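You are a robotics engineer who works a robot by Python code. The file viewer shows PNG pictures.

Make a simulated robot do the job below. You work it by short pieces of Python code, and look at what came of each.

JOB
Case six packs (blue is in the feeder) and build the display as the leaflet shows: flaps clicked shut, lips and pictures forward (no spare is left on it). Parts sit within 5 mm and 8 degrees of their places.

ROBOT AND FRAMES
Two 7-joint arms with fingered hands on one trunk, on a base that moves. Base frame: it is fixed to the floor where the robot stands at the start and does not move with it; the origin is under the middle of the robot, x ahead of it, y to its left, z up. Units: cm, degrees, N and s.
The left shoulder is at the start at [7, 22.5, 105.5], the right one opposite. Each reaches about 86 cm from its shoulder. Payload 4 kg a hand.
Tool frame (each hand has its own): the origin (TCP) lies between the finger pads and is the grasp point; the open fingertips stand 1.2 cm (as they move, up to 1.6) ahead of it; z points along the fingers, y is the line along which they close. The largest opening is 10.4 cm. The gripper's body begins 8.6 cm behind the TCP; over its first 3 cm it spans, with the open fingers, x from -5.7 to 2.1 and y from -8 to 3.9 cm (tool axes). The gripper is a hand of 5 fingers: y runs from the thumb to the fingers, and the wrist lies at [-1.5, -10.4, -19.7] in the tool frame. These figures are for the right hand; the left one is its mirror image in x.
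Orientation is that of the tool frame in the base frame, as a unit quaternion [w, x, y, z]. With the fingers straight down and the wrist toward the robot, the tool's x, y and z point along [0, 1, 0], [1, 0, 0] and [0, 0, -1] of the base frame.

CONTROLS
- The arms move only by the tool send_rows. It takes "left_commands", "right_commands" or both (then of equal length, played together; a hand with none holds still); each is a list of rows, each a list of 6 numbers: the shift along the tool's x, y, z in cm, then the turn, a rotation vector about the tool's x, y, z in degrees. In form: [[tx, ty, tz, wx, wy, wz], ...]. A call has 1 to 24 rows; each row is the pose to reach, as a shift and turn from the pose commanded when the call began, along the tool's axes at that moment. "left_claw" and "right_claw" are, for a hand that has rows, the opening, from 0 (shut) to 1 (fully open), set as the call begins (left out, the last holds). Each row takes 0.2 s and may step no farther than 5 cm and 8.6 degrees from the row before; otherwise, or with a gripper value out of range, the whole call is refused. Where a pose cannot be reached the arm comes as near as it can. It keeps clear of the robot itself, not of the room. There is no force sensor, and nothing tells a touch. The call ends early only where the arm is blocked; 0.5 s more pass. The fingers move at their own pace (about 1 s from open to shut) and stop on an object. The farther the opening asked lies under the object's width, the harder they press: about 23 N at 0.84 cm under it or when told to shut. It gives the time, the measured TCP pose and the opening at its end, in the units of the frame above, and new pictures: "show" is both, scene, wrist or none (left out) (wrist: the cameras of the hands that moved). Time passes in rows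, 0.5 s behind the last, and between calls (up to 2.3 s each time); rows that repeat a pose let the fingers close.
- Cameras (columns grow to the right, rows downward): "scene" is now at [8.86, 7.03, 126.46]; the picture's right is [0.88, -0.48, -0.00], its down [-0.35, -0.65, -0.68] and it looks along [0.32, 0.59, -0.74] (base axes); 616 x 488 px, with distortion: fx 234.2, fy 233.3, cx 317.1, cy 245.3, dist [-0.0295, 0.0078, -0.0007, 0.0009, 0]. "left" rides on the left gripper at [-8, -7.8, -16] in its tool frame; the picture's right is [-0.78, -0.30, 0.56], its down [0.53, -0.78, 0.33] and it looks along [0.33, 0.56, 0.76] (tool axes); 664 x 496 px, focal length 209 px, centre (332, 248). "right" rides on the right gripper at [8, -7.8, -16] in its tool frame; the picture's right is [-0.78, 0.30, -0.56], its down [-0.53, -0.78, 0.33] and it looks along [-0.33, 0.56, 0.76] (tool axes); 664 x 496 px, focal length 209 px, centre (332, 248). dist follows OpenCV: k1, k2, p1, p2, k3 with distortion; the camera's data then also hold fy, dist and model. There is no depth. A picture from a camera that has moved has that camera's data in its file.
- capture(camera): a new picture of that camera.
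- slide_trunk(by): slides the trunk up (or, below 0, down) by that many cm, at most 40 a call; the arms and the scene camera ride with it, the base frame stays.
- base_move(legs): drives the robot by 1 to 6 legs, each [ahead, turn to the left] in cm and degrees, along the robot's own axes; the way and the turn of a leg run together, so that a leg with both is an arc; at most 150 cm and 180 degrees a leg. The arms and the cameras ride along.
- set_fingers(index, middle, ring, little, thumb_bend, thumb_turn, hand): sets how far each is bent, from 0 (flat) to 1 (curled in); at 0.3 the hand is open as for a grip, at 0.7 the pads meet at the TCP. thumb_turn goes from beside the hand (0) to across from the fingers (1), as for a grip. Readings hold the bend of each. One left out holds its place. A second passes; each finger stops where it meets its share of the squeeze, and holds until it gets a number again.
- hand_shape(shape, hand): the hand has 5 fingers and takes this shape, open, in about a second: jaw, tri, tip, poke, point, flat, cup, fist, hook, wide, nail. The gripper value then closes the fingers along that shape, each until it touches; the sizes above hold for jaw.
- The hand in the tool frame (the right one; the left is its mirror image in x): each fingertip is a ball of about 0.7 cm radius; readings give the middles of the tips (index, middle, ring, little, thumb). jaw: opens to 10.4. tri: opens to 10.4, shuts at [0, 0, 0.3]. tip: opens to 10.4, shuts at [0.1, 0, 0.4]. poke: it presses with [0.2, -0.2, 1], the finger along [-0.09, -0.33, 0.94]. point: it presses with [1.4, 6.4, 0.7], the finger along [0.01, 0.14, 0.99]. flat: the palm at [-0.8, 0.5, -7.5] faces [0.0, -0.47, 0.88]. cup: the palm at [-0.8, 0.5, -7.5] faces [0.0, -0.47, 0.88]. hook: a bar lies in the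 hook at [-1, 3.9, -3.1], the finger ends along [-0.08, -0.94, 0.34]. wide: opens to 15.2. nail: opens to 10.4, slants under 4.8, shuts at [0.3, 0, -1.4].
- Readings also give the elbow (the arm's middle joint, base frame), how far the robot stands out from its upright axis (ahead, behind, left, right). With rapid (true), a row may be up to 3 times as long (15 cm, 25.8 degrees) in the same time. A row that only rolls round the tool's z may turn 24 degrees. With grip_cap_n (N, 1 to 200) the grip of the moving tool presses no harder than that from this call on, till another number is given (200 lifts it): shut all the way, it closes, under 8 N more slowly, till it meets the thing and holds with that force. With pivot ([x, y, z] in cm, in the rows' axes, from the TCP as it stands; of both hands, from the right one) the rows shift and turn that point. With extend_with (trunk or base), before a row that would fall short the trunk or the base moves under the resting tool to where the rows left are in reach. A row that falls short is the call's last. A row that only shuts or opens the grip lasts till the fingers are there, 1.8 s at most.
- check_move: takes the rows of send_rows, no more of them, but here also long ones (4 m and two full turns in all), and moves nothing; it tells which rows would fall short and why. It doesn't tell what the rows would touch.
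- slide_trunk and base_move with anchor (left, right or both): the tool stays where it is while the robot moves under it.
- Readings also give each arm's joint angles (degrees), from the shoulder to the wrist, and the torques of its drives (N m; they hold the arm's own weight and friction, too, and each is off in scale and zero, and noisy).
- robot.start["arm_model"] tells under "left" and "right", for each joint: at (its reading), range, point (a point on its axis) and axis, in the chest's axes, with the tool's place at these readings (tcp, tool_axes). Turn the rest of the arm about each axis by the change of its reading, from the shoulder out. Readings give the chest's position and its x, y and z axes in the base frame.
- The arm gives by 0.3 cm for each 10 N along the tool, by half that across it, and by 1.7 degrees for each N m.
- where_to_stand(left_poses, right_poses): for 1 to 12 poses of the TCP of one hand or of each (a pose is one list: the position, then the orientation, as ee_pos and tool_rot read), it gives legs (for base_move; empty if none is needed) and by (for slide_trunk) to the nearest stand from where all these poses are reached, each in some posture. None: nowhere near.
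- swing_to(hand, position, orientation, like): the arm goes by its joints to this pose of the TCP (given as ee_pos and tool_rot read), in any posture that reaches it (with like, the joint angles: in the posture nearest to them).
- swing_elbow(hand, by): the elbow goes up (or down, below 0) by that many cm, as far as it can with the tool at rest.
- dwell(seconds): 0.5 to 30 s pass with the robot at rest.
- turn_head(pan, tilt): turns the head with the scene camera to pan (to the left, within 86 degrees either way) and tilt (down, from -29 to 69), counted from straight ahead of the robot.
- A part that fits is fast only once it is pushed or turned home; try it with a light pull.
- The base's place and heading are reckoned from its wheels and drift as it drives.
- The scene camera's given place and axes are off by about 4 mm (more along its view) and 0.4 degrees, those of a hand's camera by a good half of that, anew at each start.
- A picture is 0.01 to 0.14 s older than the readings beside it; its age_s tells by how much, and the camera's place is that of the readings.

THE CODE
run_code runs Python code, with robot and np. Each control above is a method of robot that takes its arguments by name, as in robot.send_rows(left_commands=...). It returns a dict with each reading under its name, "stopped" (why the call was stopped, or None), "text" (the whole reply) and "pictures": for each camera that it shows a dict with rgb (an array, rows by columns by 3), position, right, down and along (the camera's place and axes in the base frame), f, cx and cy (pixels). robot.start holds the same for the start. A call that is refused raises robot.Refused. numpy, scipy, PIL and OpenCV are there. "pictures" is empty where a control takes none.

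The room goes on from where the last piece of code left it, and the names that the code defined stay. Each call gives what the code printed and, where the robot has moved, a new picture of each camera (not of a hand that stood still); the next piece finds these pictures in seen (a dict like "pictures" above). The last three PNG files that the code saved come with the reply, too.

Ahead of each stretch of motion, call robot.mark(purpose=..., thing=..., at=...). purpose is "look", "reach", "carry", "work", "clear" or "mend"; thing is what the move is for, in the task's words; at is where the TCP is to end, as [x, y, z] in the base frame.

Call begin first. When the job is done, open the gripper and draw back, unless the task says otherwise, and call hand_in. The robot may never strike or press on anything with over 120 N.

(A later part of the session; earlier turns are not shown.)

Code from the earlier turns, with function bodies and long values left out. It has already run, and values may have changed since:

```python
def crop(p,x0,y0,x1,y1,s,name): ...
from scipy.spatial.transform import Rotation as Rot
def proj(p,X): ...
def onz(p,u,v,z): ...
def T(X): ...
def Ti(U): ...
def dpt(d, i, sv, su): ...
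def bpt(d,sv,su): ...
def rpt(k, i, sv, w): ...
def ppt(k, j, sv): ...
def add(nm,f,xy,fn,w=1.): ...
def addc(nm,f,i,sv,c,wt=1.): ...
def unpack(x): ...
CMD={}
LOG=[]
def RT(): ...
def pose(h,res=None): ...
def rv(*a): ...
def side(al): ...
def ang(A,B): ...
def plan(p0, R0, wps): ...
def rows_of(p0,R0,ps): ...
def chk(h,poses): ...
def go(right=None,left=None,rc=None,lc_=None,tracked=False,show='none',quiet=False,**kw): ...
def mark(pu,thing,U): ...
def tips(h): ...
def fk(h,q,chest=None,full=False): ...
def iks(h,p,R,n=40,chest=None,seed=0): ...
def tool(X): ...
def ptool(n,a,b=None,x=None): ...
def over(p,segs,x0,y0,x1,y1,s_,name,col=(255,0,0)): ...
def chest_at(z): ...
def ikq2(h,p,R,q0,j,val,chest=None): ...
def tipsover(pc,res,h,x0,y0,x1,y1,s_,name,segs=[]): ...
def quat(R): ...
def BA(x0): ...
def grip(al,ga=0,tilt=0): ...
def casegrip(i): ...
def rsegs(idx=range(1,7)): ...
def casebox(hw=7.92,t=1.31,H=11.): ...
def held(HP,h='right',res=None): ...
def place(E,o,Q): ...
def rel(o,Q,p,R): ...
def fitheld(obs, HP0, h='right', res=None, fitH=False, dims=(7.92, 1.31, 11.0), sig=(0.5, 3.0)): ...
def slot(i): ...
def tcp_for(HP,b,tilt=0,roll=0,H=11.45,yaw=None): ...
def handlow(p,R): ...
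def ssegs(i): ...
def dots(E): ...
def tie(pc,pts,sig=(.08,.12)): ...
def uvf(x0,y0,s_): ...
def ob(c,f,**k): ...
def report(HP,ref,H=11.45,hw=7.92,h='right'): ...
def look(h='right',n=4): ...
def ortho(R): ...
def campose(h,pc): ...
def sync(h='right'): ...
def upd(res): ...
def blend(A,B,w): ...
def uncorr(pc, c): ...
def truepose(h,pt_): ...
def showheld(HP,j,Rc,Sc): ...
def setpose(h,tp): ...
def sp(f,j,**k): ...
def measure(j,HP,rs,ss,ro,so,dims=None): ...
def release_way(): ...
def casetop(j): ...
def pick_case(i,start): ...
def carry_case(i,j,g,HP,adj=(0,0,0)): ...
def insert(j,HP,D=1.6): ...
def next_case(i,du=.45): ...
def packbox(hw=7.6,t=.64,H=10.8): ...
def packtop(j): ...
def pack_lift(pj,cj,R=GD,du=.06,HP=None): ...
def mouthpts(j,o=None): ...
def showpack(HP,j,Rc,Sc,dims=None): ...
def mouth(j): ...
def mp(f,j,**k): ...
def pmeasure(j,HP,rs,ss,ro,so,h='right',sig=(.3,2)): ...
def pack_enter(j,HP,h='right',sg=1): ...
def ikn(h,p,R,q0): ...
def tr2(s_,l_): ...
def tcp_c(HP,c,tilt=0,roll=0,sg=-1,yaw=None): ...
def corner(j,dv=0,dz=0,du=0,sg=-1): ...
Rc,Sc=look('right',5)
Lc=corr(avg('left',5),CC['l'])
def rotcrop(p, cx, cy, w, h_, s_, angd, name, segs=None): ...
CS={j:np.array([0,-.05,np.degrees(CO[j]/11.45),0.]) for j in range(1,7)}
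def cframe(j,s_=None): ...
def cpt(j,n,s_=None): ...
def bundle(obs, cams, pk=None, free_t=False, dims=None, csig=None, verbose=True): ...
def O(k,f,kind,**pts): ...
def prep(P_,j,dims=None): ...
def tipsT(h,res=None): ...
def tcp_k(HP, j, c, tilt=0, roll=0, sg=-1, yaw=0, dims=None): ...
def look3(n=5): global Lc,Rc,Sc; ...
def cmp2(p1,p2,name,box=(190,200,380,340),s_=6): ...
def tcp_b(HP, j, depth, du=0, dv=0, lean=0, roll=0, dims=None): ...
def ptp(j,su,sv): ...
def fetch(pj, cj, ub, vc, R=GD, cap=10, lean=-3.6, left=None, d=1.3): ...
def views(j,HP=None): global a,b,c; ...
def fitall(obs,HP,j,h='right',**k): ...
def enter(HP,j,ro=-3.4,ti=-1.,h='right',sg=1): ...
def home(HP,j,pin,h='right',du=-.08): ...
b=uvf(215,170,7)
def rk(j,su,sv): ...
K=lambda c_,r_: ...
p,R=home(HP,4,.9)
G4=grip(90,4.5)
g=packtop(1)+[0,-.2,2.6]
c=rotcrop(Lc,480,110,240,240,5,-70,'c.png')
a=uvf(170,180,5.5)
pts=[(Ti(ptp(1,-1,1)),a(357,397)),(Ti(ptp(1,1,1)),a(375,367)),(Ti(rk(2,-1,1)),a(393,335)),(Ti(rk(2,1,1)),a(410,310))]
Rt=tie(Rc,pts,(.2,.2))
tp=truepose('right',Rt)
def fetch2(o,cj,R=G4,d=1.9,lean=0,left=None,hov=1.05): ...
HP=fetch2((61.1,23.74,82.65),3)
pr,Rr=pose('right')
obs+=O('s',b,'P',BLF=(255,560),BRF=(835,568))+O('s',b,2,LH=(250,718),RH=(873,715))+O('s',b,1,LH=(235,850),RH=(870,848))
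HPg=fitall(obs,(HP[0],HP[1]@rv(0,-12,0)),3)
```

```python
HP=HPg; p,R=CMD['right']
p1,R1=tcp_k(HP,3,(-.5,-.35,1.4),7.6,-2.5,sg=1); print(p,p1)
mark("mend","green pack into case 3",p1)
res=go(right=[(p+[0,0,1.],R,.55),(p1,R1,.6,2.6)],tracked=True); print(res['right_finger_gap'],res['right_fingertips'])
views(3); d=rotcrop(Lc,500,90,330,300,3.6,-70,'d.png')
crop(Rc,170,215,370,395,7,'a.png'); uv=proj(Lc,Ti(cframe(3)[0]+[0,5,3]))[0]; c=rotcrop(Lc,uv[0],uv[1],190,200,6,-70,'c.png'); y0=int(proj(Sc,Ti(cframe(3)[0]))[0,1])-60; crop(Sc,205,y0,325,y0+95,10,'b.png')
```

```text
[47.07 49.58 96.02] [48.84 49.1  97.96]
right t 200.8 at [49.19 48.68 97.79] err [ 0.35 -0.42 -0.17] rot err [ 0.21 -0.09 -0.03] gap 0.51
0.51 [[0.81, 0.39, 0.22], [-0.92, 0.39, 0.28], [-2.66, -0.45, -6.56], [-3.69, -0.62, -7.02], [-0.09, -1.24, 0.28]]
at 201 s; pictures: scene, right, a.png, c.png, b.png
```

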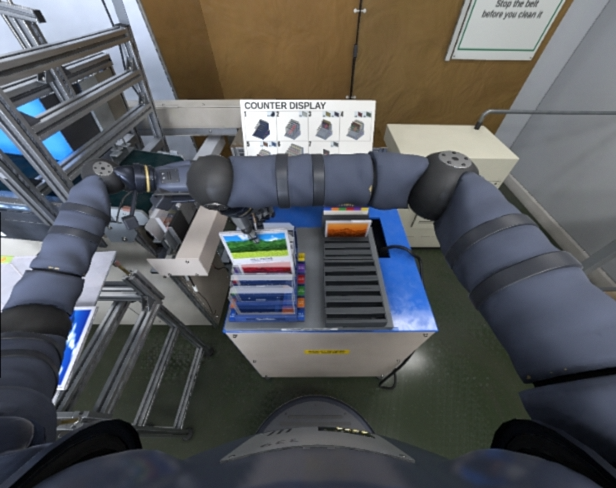

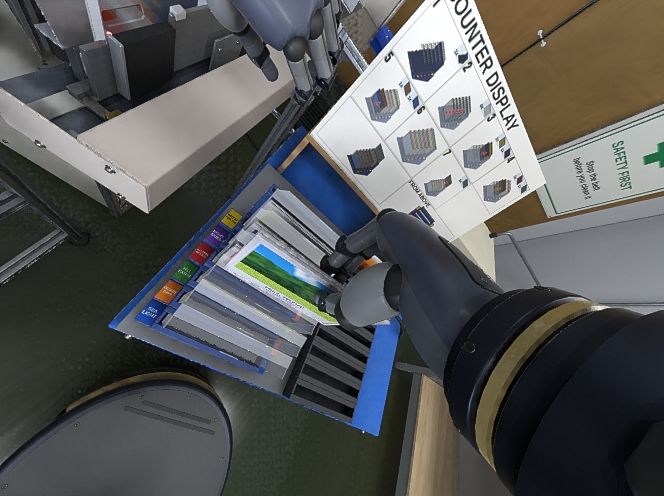

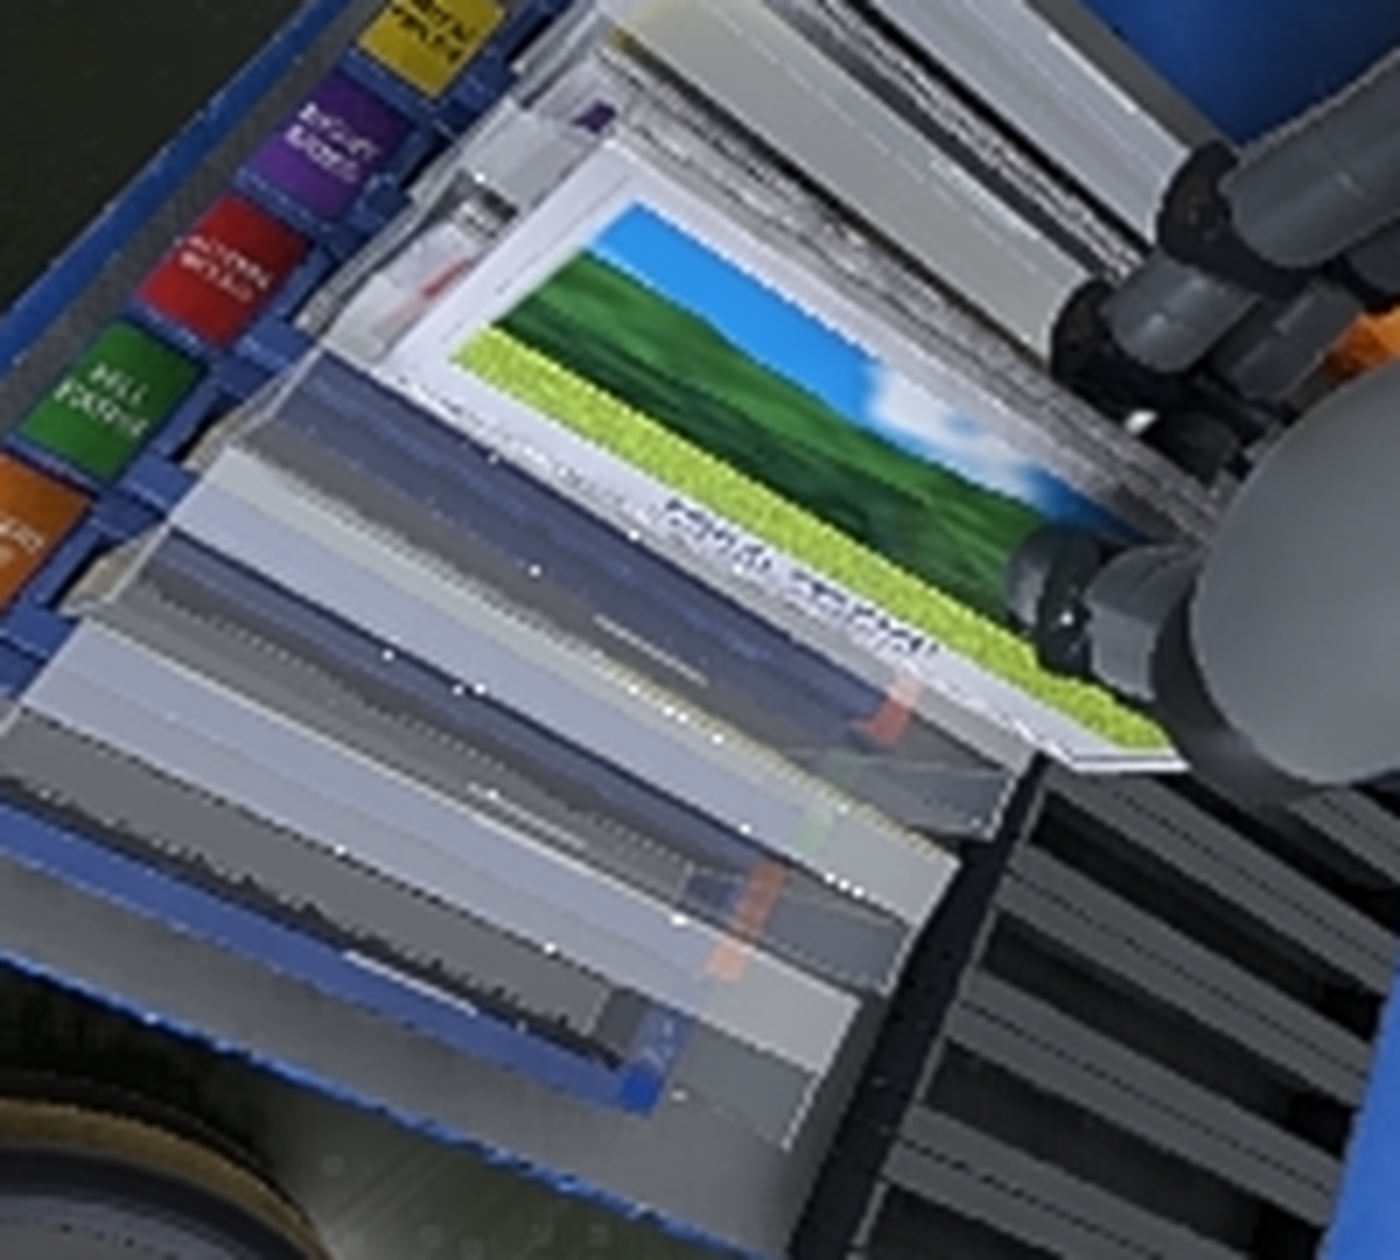

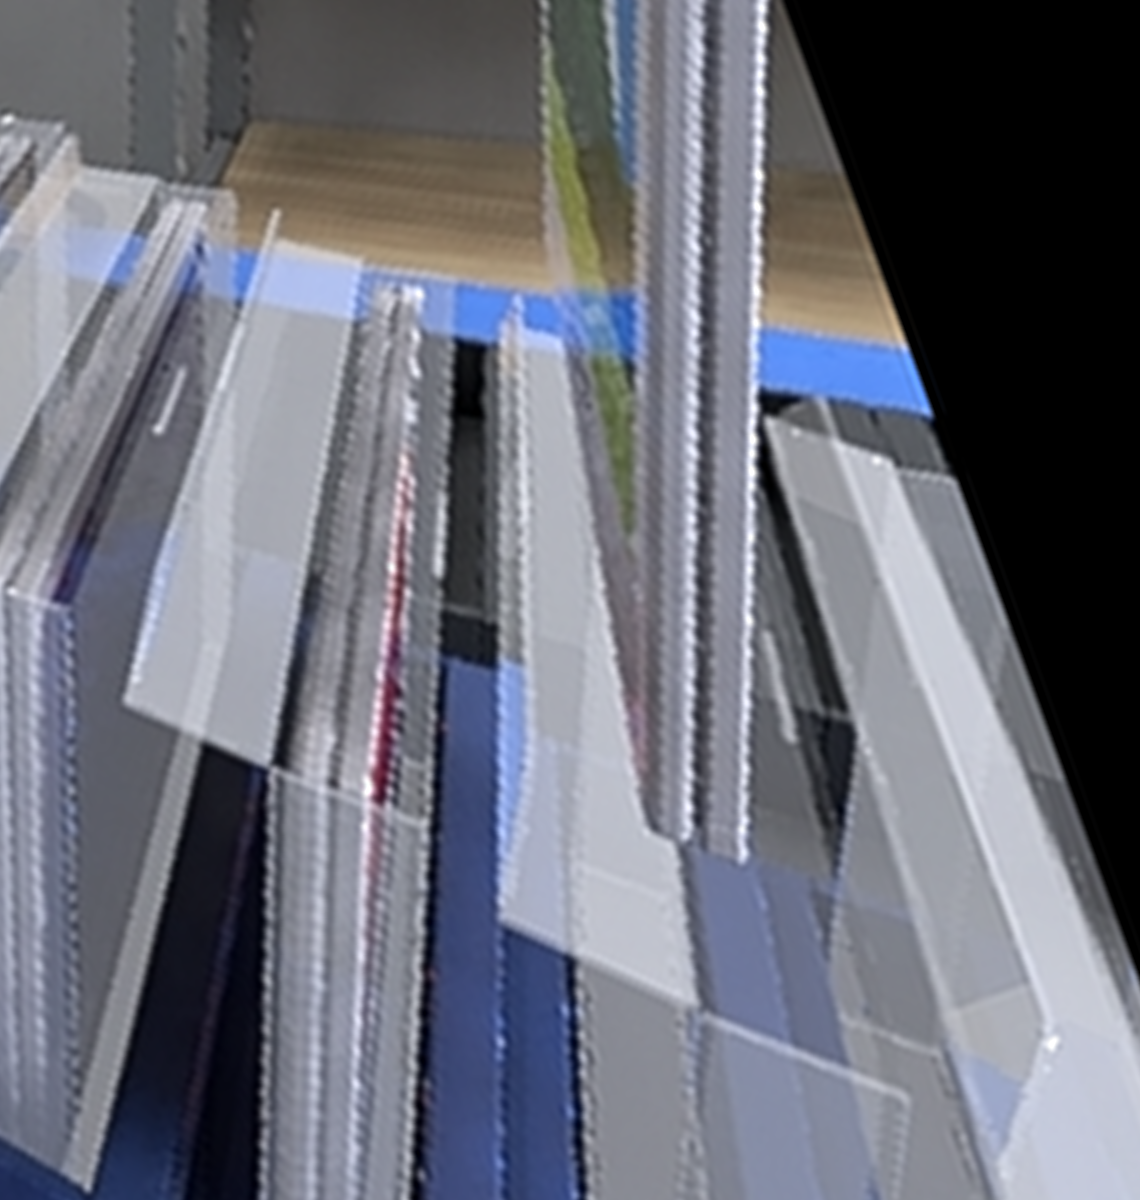

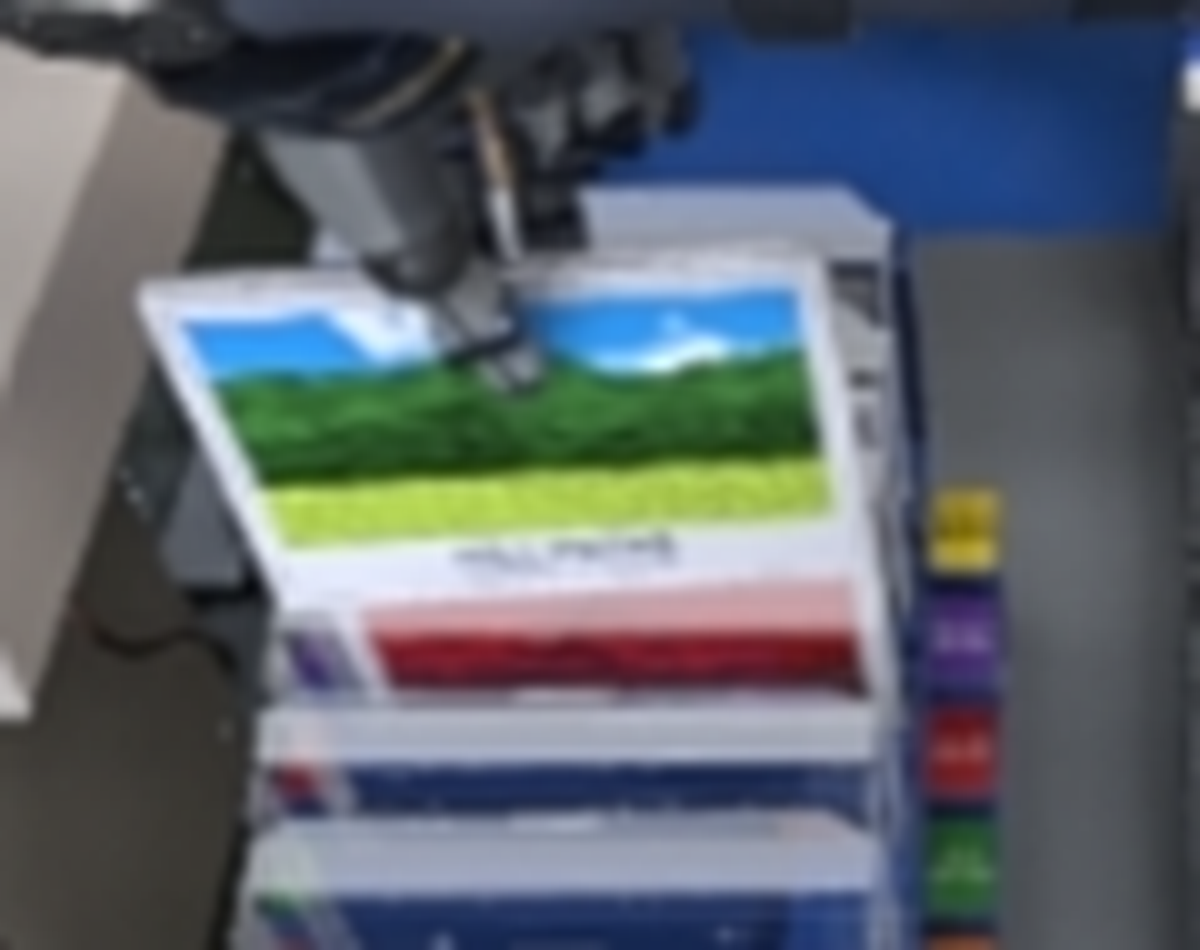

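```python
CS[3]=np.array([0,-.1,-.7,0]); CS[2]=np.array([0,-.1,-1.2,0.])
obs=O('l',c,3,LH=(700,1010),LF=(908,1098),LP=(500,918),RP=(498,328))+O('l',c,4,LH=(272,768),LF=(428,823),LP=(123,703),RP=(278,238),RH=(362,258),RF=(457,283))+O('l',c,2,RP=(767,420),RH=(893,462))+O('l',c,'P',BLF=(748,862),BLR=(648,828))
obs+=O('r',a,3,LH=(320,350),RH=(1020,778),RF=(990,838))+O('r',a,2,LP=(228,445),LH=(168,525),RP=(962,860),RH=(915,928),RF=(885,995))+O('r',a,1,LP=(83,620),RP=(860,1000),RH=(822,1075),RF=(790,1150))+O('r',a,'P',TLF=(612,143),BLF=(378,372),BRF=(1075,770))
obs+=O('s',b,'P',TLF=(138,298),TRH=(820,240),BLF=(282,612),BRF=(872,575))+O('s',b,2,LH=(252,767),RH=(875,763))+O('s',b,1,LH=(238,897),RH=(872,893))
HP=fitall(obs,HP,3); print(HP)
```

```text
rms 0.97 bad [('l', 4, 'RF', [-2.3, -0.5]), ('l', 2, 'RP', [1.2, 2.2]), ('r', 2, 'RP', [-3.1, -0.5]), ('r', 'P', 'BLF', [-3.5, 0.1]), ('r', 'P', 'BRF', [2.7, -0.1])]
{'r': [-0.23, -0.06, -0.27, -0.03, -0.08, -0.0], 'l': [0.1, 0.2, 0.02, 0.23, 0.06, 0.23], 's': [0.0, 0.03, -0.0, -0.05, -0.01, 0.04]}
{1: [0.0, -0.08, 0.33, 0.38], 2: [0.01, -0.05, -1.1, 0.02], 3: [-0.01, -0.13, -1.07, 0.07], 4: [0.01, -0.0, -0.64, 0.08]} dims [ 7.63  0.63 11.1 ]
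in case frame: rot [-1.72  4.43  2.17] BL [ 0.73 -0.41  1.46] BR [ 1.33 -0.4   1.9 ]
true-cmd [ 0.27 -0.14 -0.03] [ 0.41 -0.03 -0.03]
pinch in pack [ 0.19 -0.04 -1.69]
(array([-0.08, -0.2 , -1.33]), array([[-0.  ,  1.  , -0.07],
       [ 1.  ,  0.  , -0.01],
       [-0.  , -0.07, -1.  ]]))
at 201 s; pictures: none, as the robot has not moved
```

```python
mark("carry","green pack into case 3",tcp_k(HP,3,(0,0,-7.5),0,0,sg=1)[0])
res=go(right=[(*tcp_k(HP,3,(0.05,-.4,1.1),-1,-2.5,sg=1),.5,2.),(*tcp_k(HP,3,(0,-.35,.45),-1,-2.8,sg=1),.35)],tracked=True); print(res['right_finger_gap'],res['right_fingertips'])
views(3)
```

```text
right t 202.5 at [47.6  48.85 97.1 ] err [ 0.08 -0.34  0.02] rot err [-0.28 -0.02 -0.14] gap 0.34
0.34 [[0.9, 0.31, 0.22], [-0.96, 0.31, 0.19], [-2.66, -0.45, -6.56], [-3.69, -0.62, -7.02], [-0.14, -1.38, 0.32]]
at 203 s; pictures: scene, right, c.png, a.png, b.png
```

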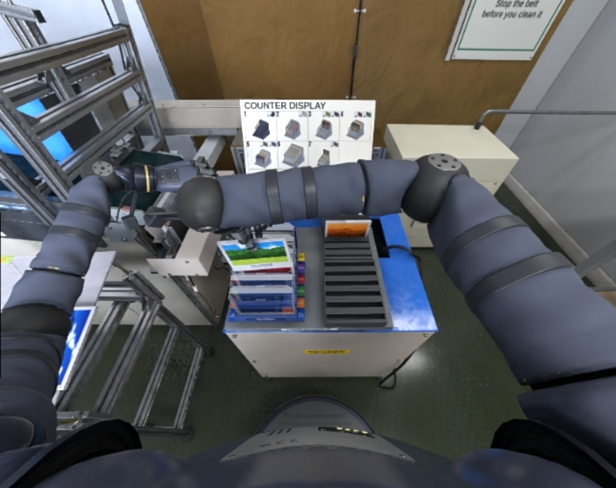

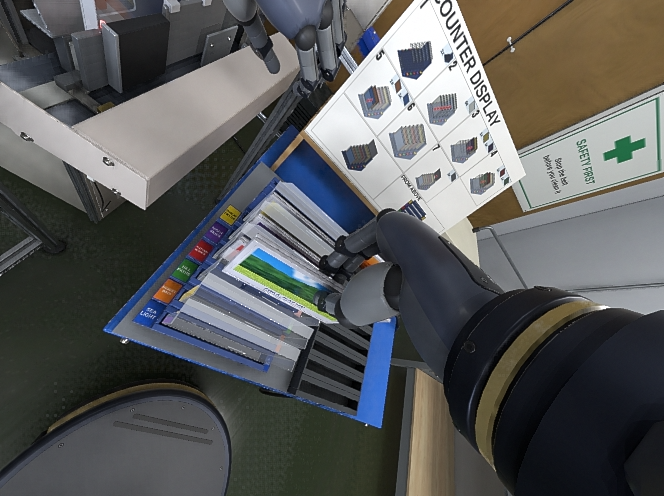

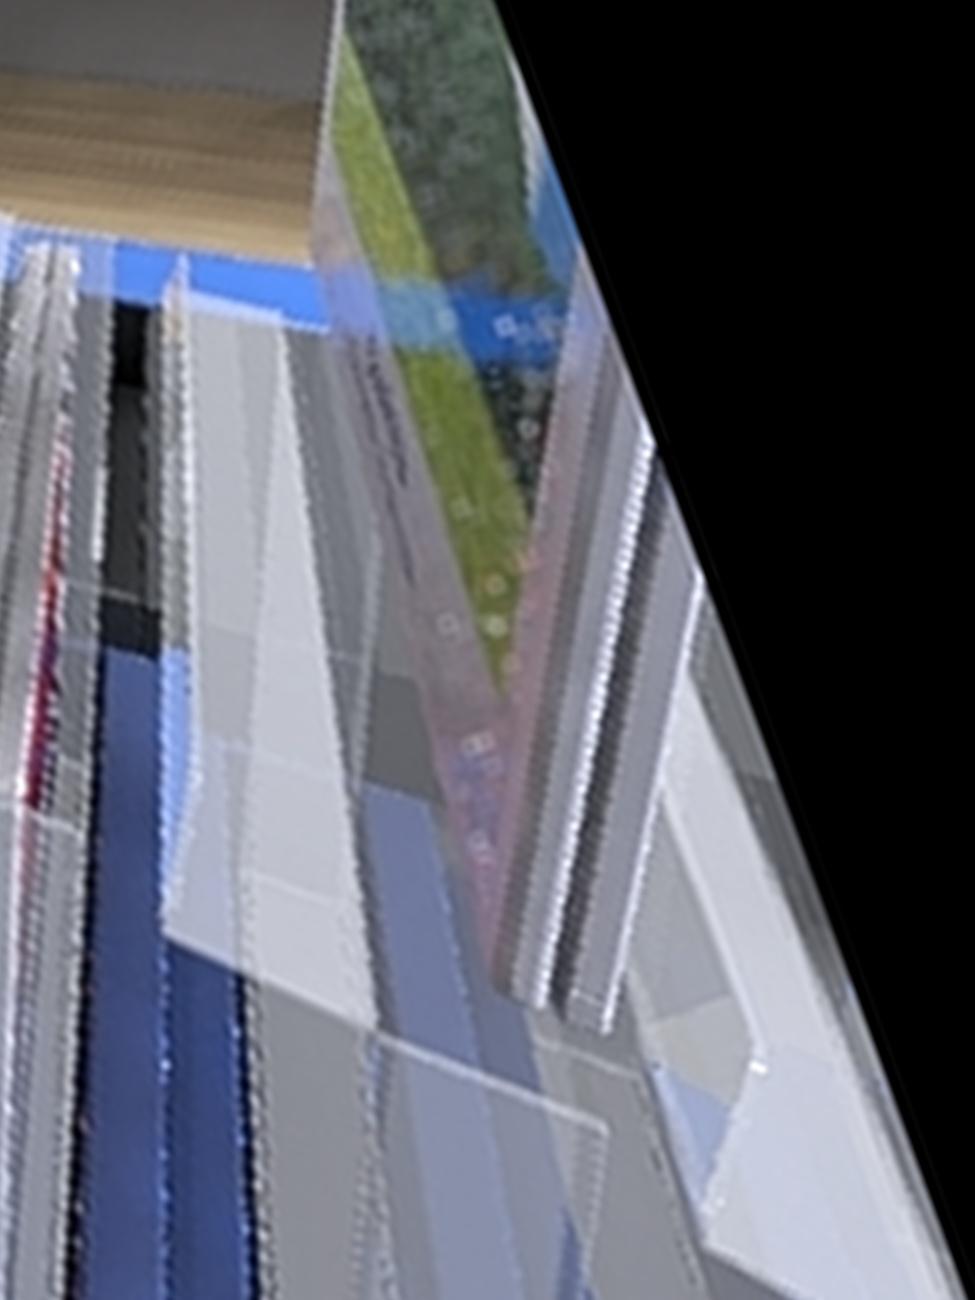

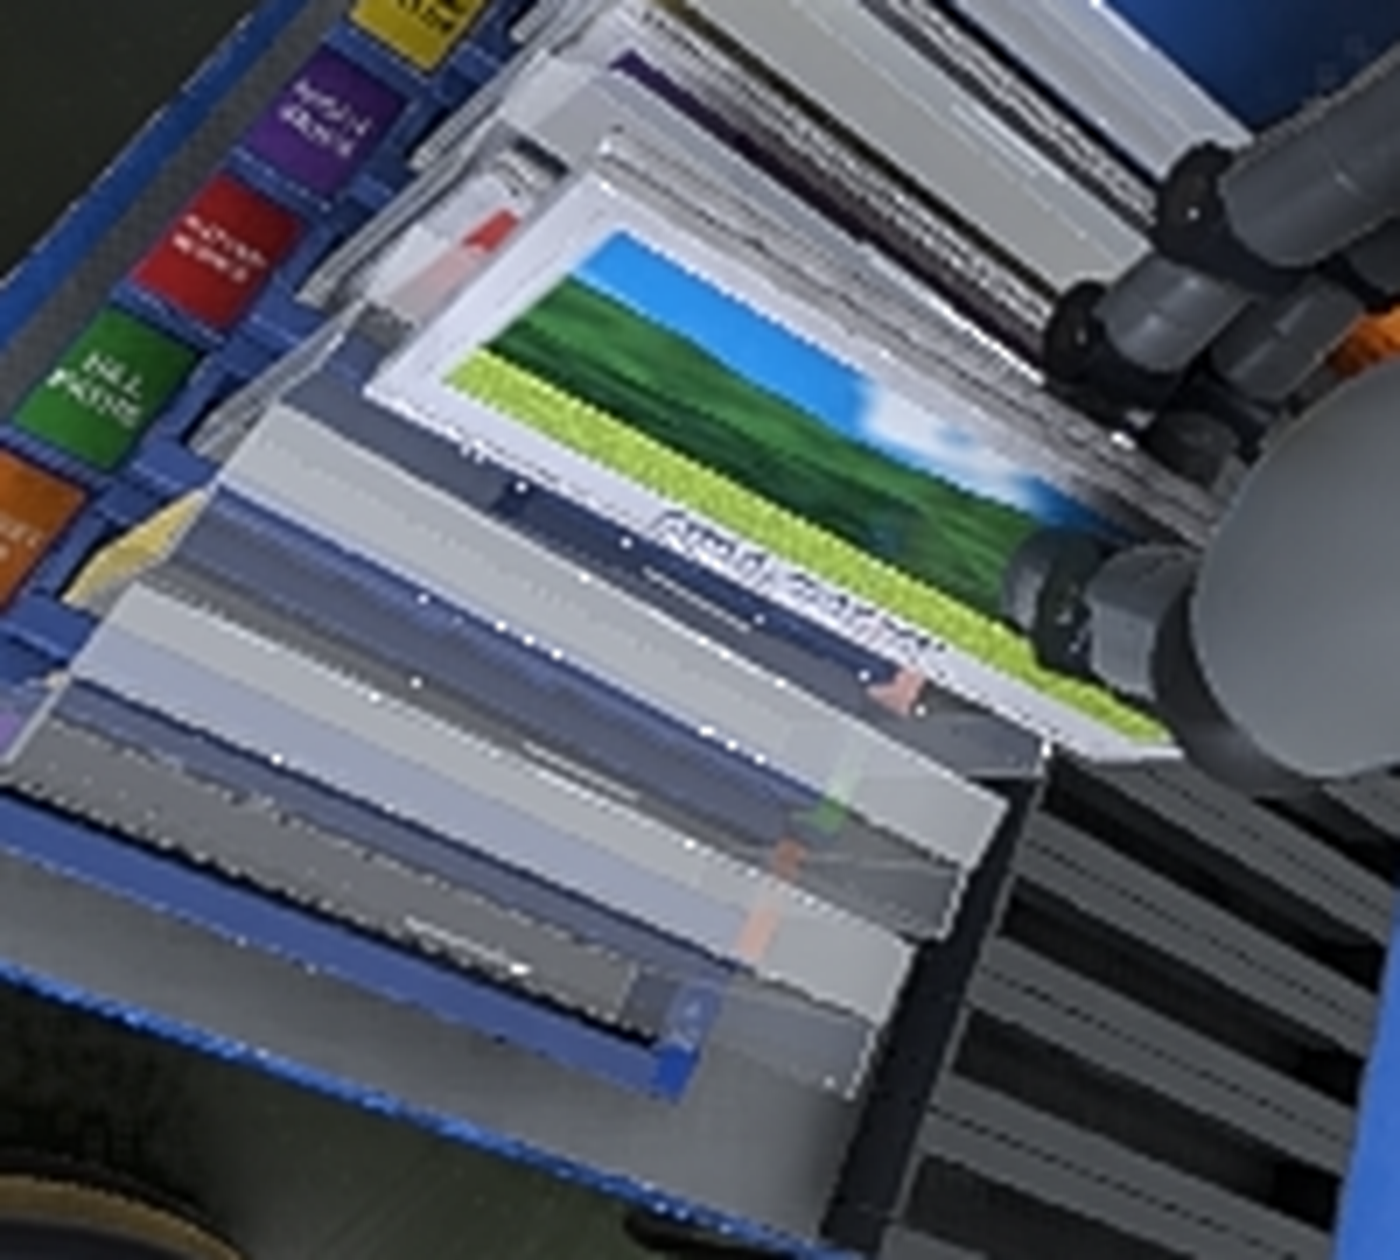

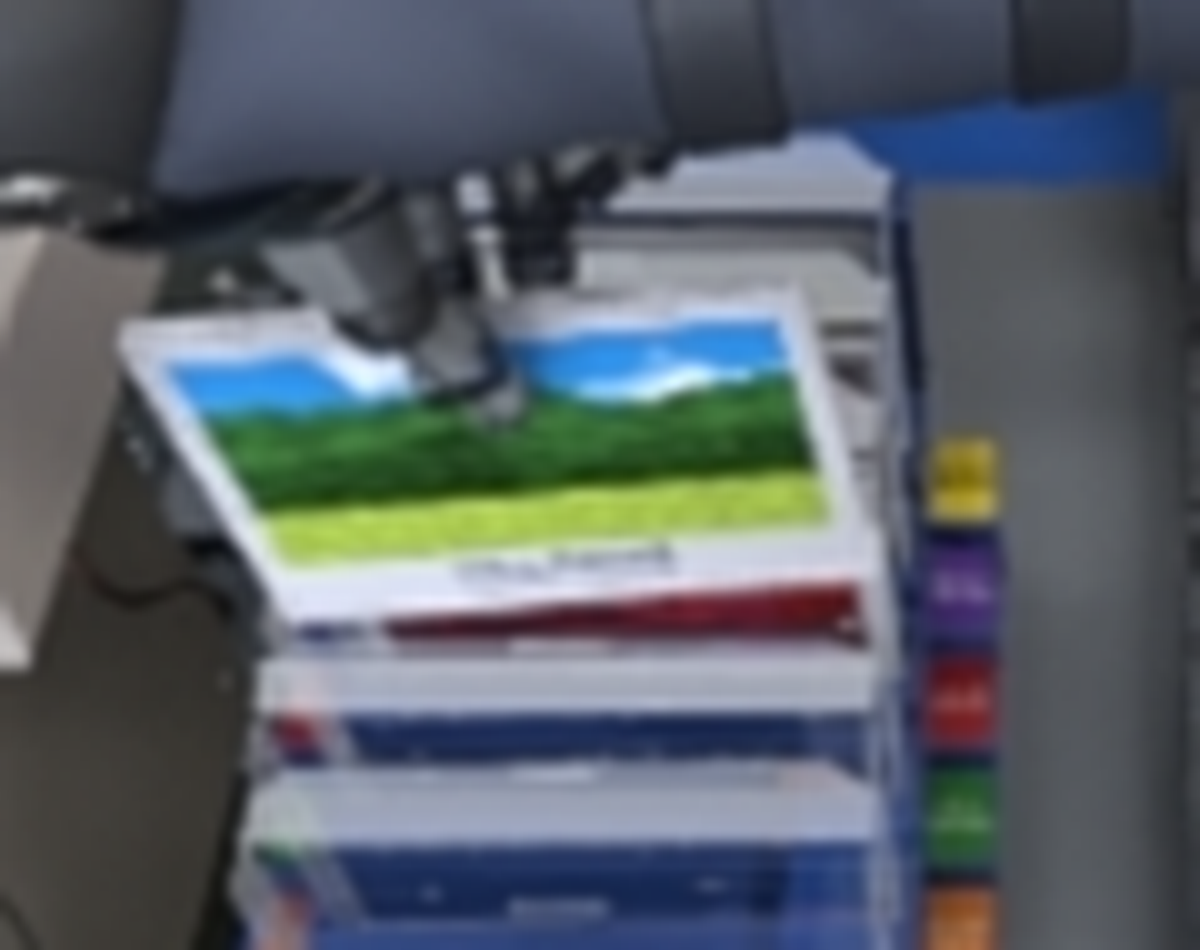

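```python
obs=O('l',c,3,LH=(378,1035),LF=(607,1130),LP=(162,932),RP=(162,290),RH=(282,313))+O('l',c,4,LF=(85,830),RF=(113,238))+O('l',c,2,LP=(705,1243))+O('l',c,'P',BLF=(610,1033),BLR=(492,988),BRR=(310,250))
obs+=O('r',a,3,RF=(1040,775))+O('r',a,2,LP=(278,403),LH=(222,480),RP=(1010,803),RH=(972,868),RF=(945,935))+O('r',a,1,LP=(133,582),LH=(70,673),RP=(915,942),RH=(882,1020),RF=(853,1097))+O('r',a,'P',TLF=(595,172),TLH=(615,130),BLF=(365,392),BRF=(1082,762))
obs+=O('s',b,'P',TLF=(120,343),TRH=(795,280),BLF=(290,630),BRF=(875,578))+O('s',b,2,LH=(252,715),RH=(875,712))+O('s',b,1,LH=(238,845),RH=(872,842))
HP=fitall(obs,HP,3); print(HP)
```

```text
rms 0.97 bad [('r', 2, 'RP', [-2.3, -1.3]), ('r', 'P', 'BRF', [2.4, -0.3]), ('s', 'P', 'TRH', [3.6, -0.5]), ('s', 'P', 'BLF', [-0.8, -1.9])]
{'r': [-0.18, -0.15, -0.32, 0.01, -0.15, -0.07], 'l': [0.22, 0.24, -0.08, 0.44, -0.02, 0.23], 's': [0.01, 0.03, -0.0, -0.08, 0.01, 0.01]}
{1: [0.0, -0.1, 0.21, 0.36], 2: [0.02, -0.14, -1.25, 0.07], 3: [-0.01, -0.05, -1.1, -0.09], 4: [0.0, 0.04, -0.71, 0.09]} dims [ 7.63  0.63 11.1 ]
in case frame: rot [-3.58  0.67  1.84] BL [-0.43 -0.61  0.24] BR [ 0.07 -0.57  1.19]
true-cmd [-0.19 -0.    0.04] [-0.19  0.03 -0.08]
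pinch in pack [ 0.25 -0.03 -1.53]
(array([-0.08, -0.27, -1.17]), array([[ 0.03,  1.  , -0.06],
       [ 1.  , -0.03, -0.01],
       [-0.01, -0.06, -1.  ]]))
at 203 s; pictures: none, as the robot has not moved
```

```python
K=lambda c_,r_: tcp_k(HP,3,c_,-.5,r_,sg=1,yaw=-.3)
res=go(right=[(*K((0.05,-.5,.28),-3.6),.25,1.2),(*K((0.05,-.35,-.4),-3.6),.35),(*K((0.03,.12,-.68),-3.6),.3),(*K((0,.08,-1.9),-2.8),.42)],tracked=True); print(res['right_finger_gap'],res['right_fingertips'])
views(3)
```

```text
right t 205.0 at [47.95 49.32 94.85] err [ 0.45 -0.4  -0.04] rot err [-0.06 -0.23  0.01] gap 0.34
0.34 [[0.9, 0.31, 0.22], [-0.72, 0.41, 0.15], [-2.66, -0.45, -6.56], [-3.69, -0.62, -7.02], [-0.02, -1.39, 0.24]]
at 205 s; pictures: scene, right, c.png, a.png, b.png
```

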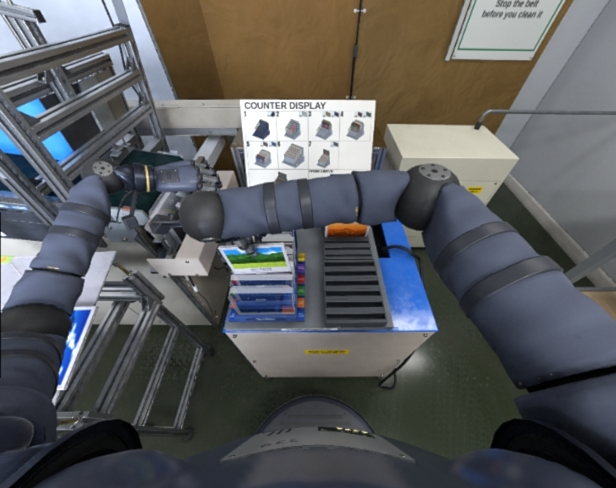

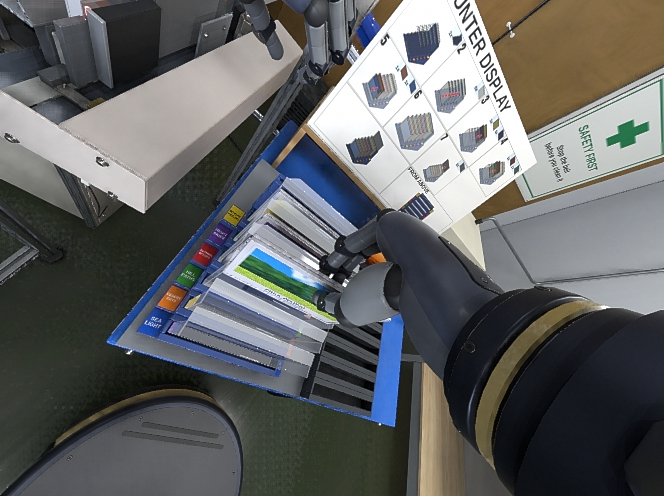

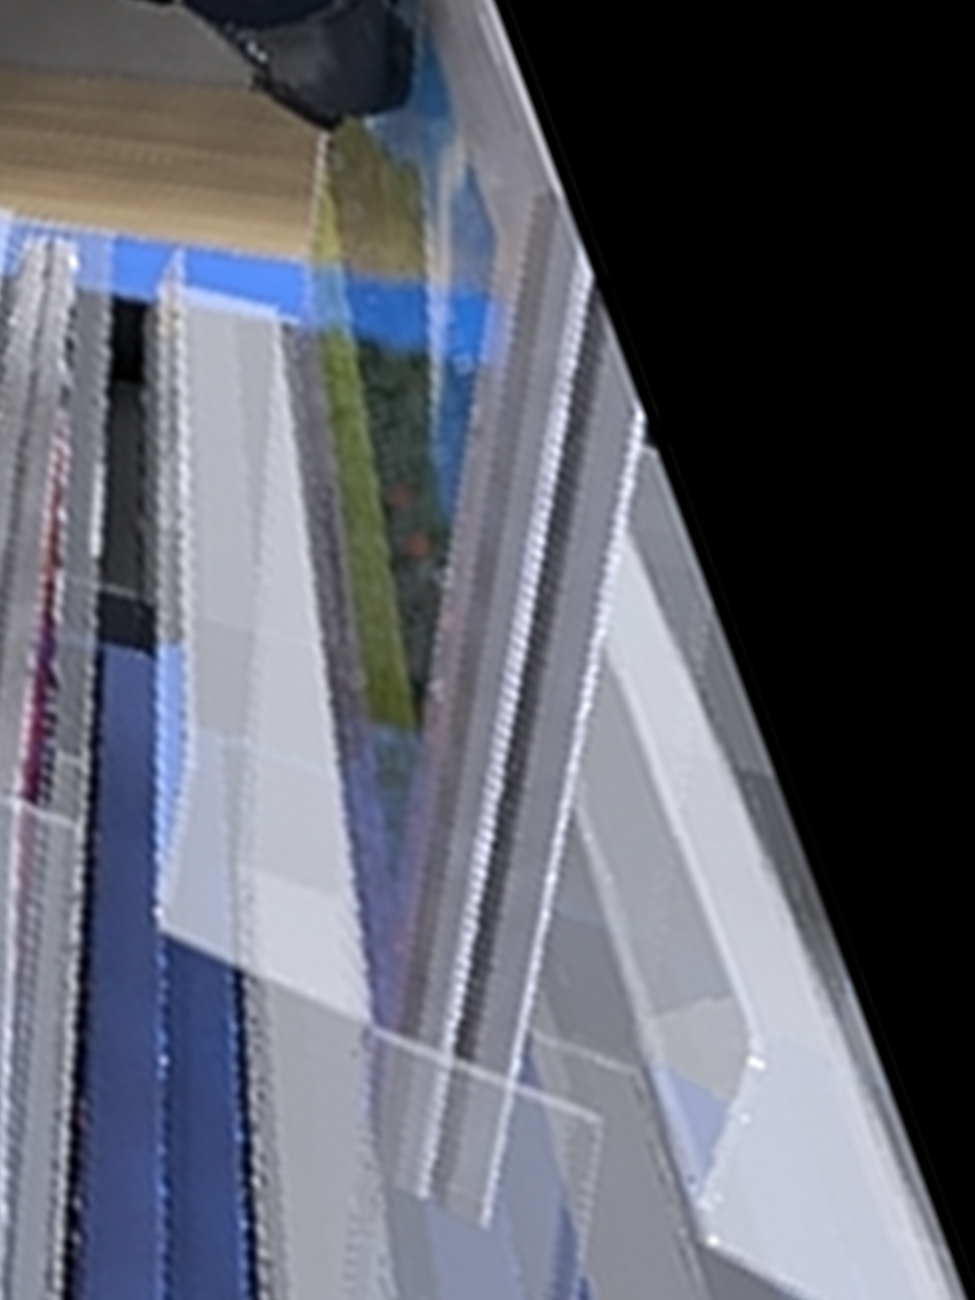

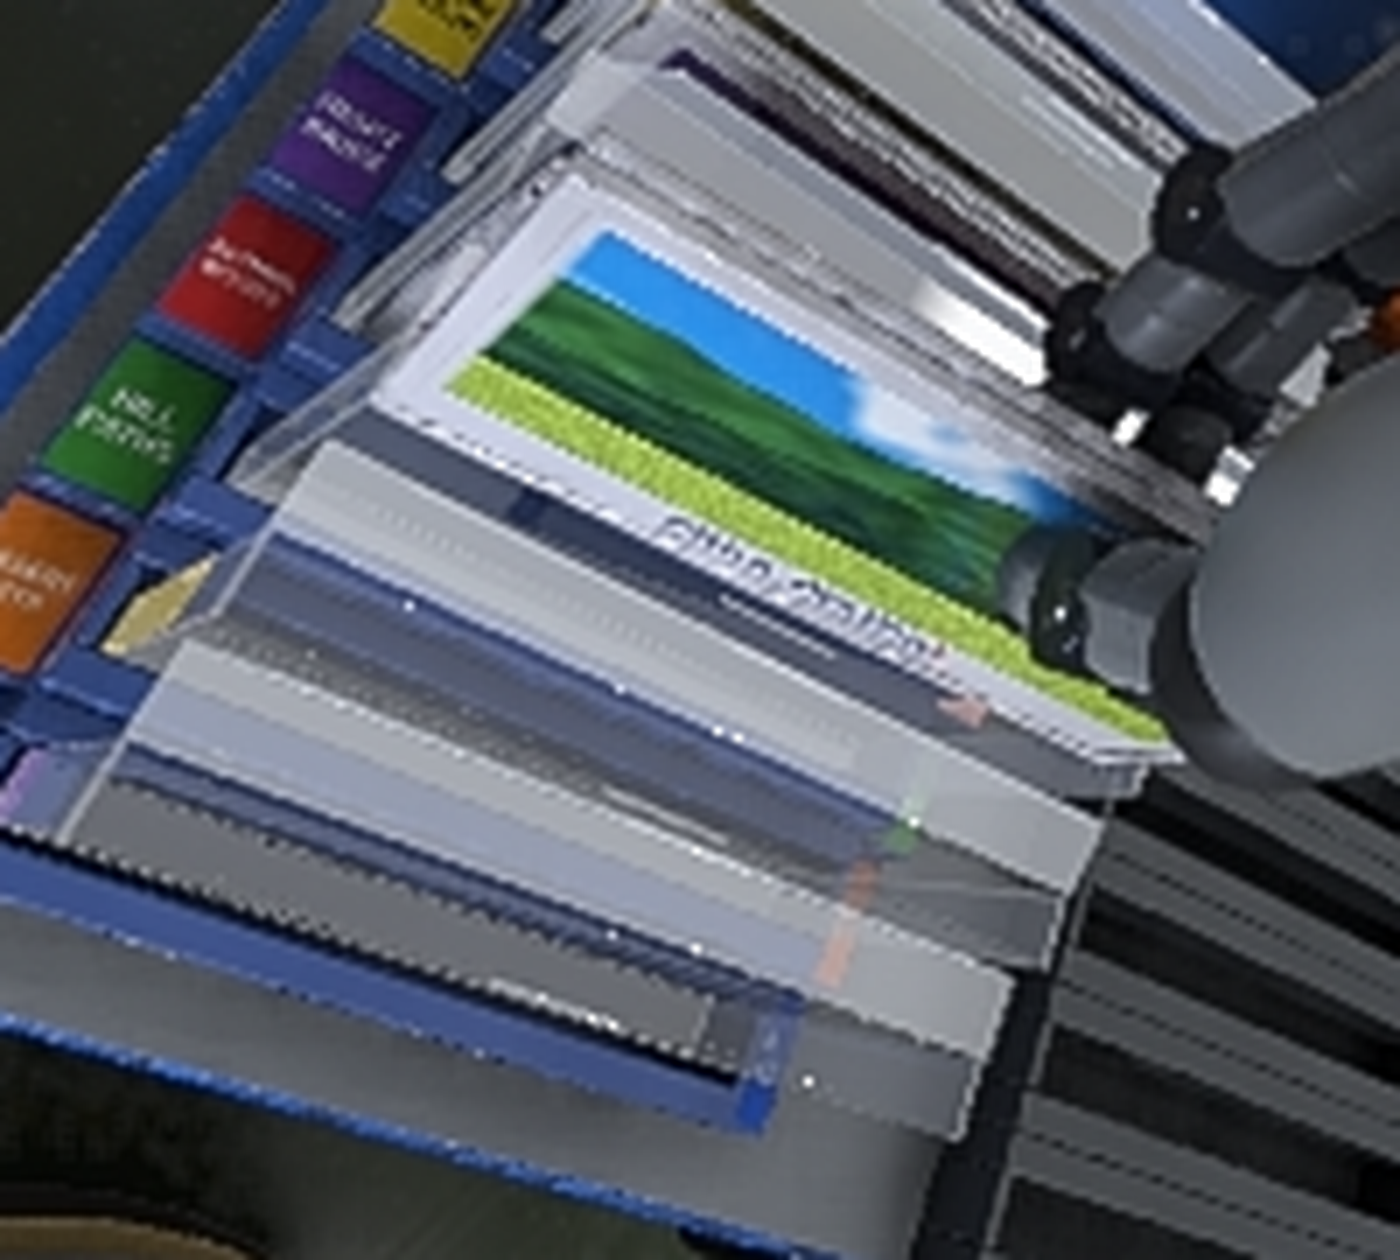

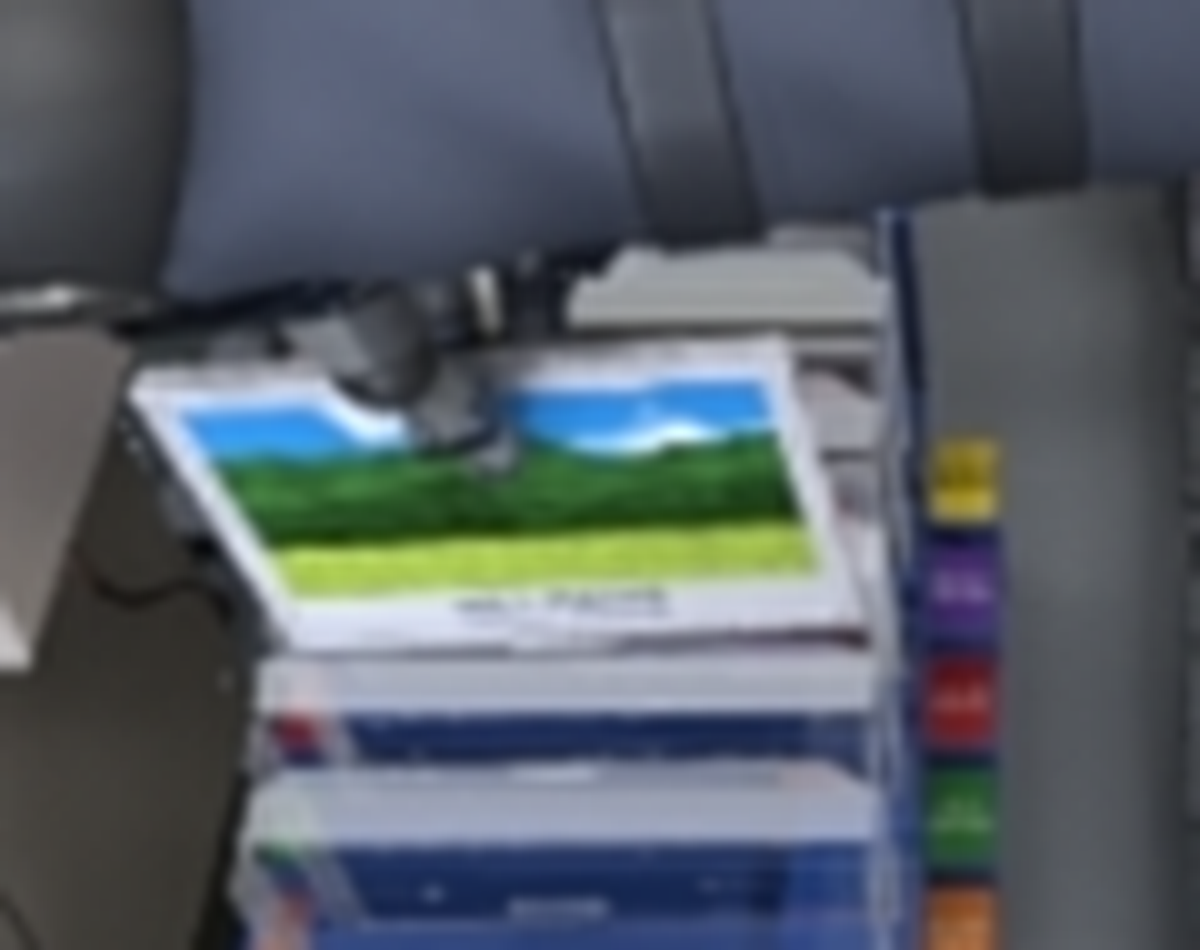

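```python
p,R=home(HP,3,1.4,du=-.2)
g=packtop(4)+[-.7,-.2,2.6]
mark("reach","orange pack",g-[0,0,4.6])
res=go(right=[(p+[0,-.3,3.],R,1.5),((50,39,93.),G4,3.6),(g+[-1.5,2,4],G4,4.2),(g,G4,1.6)],tracked=True)
look3()
c=rotcrop(Lc,480,110,280,260,4.5,-70,'c.png')
crop(Rc,170,180,420,400,5.5,'a.png'); a=uvf(170,180,5.5)
over(Rc,[[Ti(rk(j,su,sv))] for j in (1,2,3,5) for su in (1,-1) for sv in (1,-1)],170,180,420,400,5.5,'a.png')
```

```text
right t 206.9 at [47.97 48.72 88.47] err [ 0.37 -0.37 -0.11] rot err [-0.49 -0.11 -0.23] gap 0.31
[14.23, -1.56, 7.08, 1.23, -0.79, 0.11, 0.14] [14.08, -0.47, 7.5, -0.28, -0.64, -0.1, 0.03]
right t 211.9 at [69.4  23.09 85.31] err [ 0.04 -0.47  0.06] rot err [-0.31  0.09  0.09] gap 0.99
at 212 s; pictures: scene, right, c.png, a.png
```

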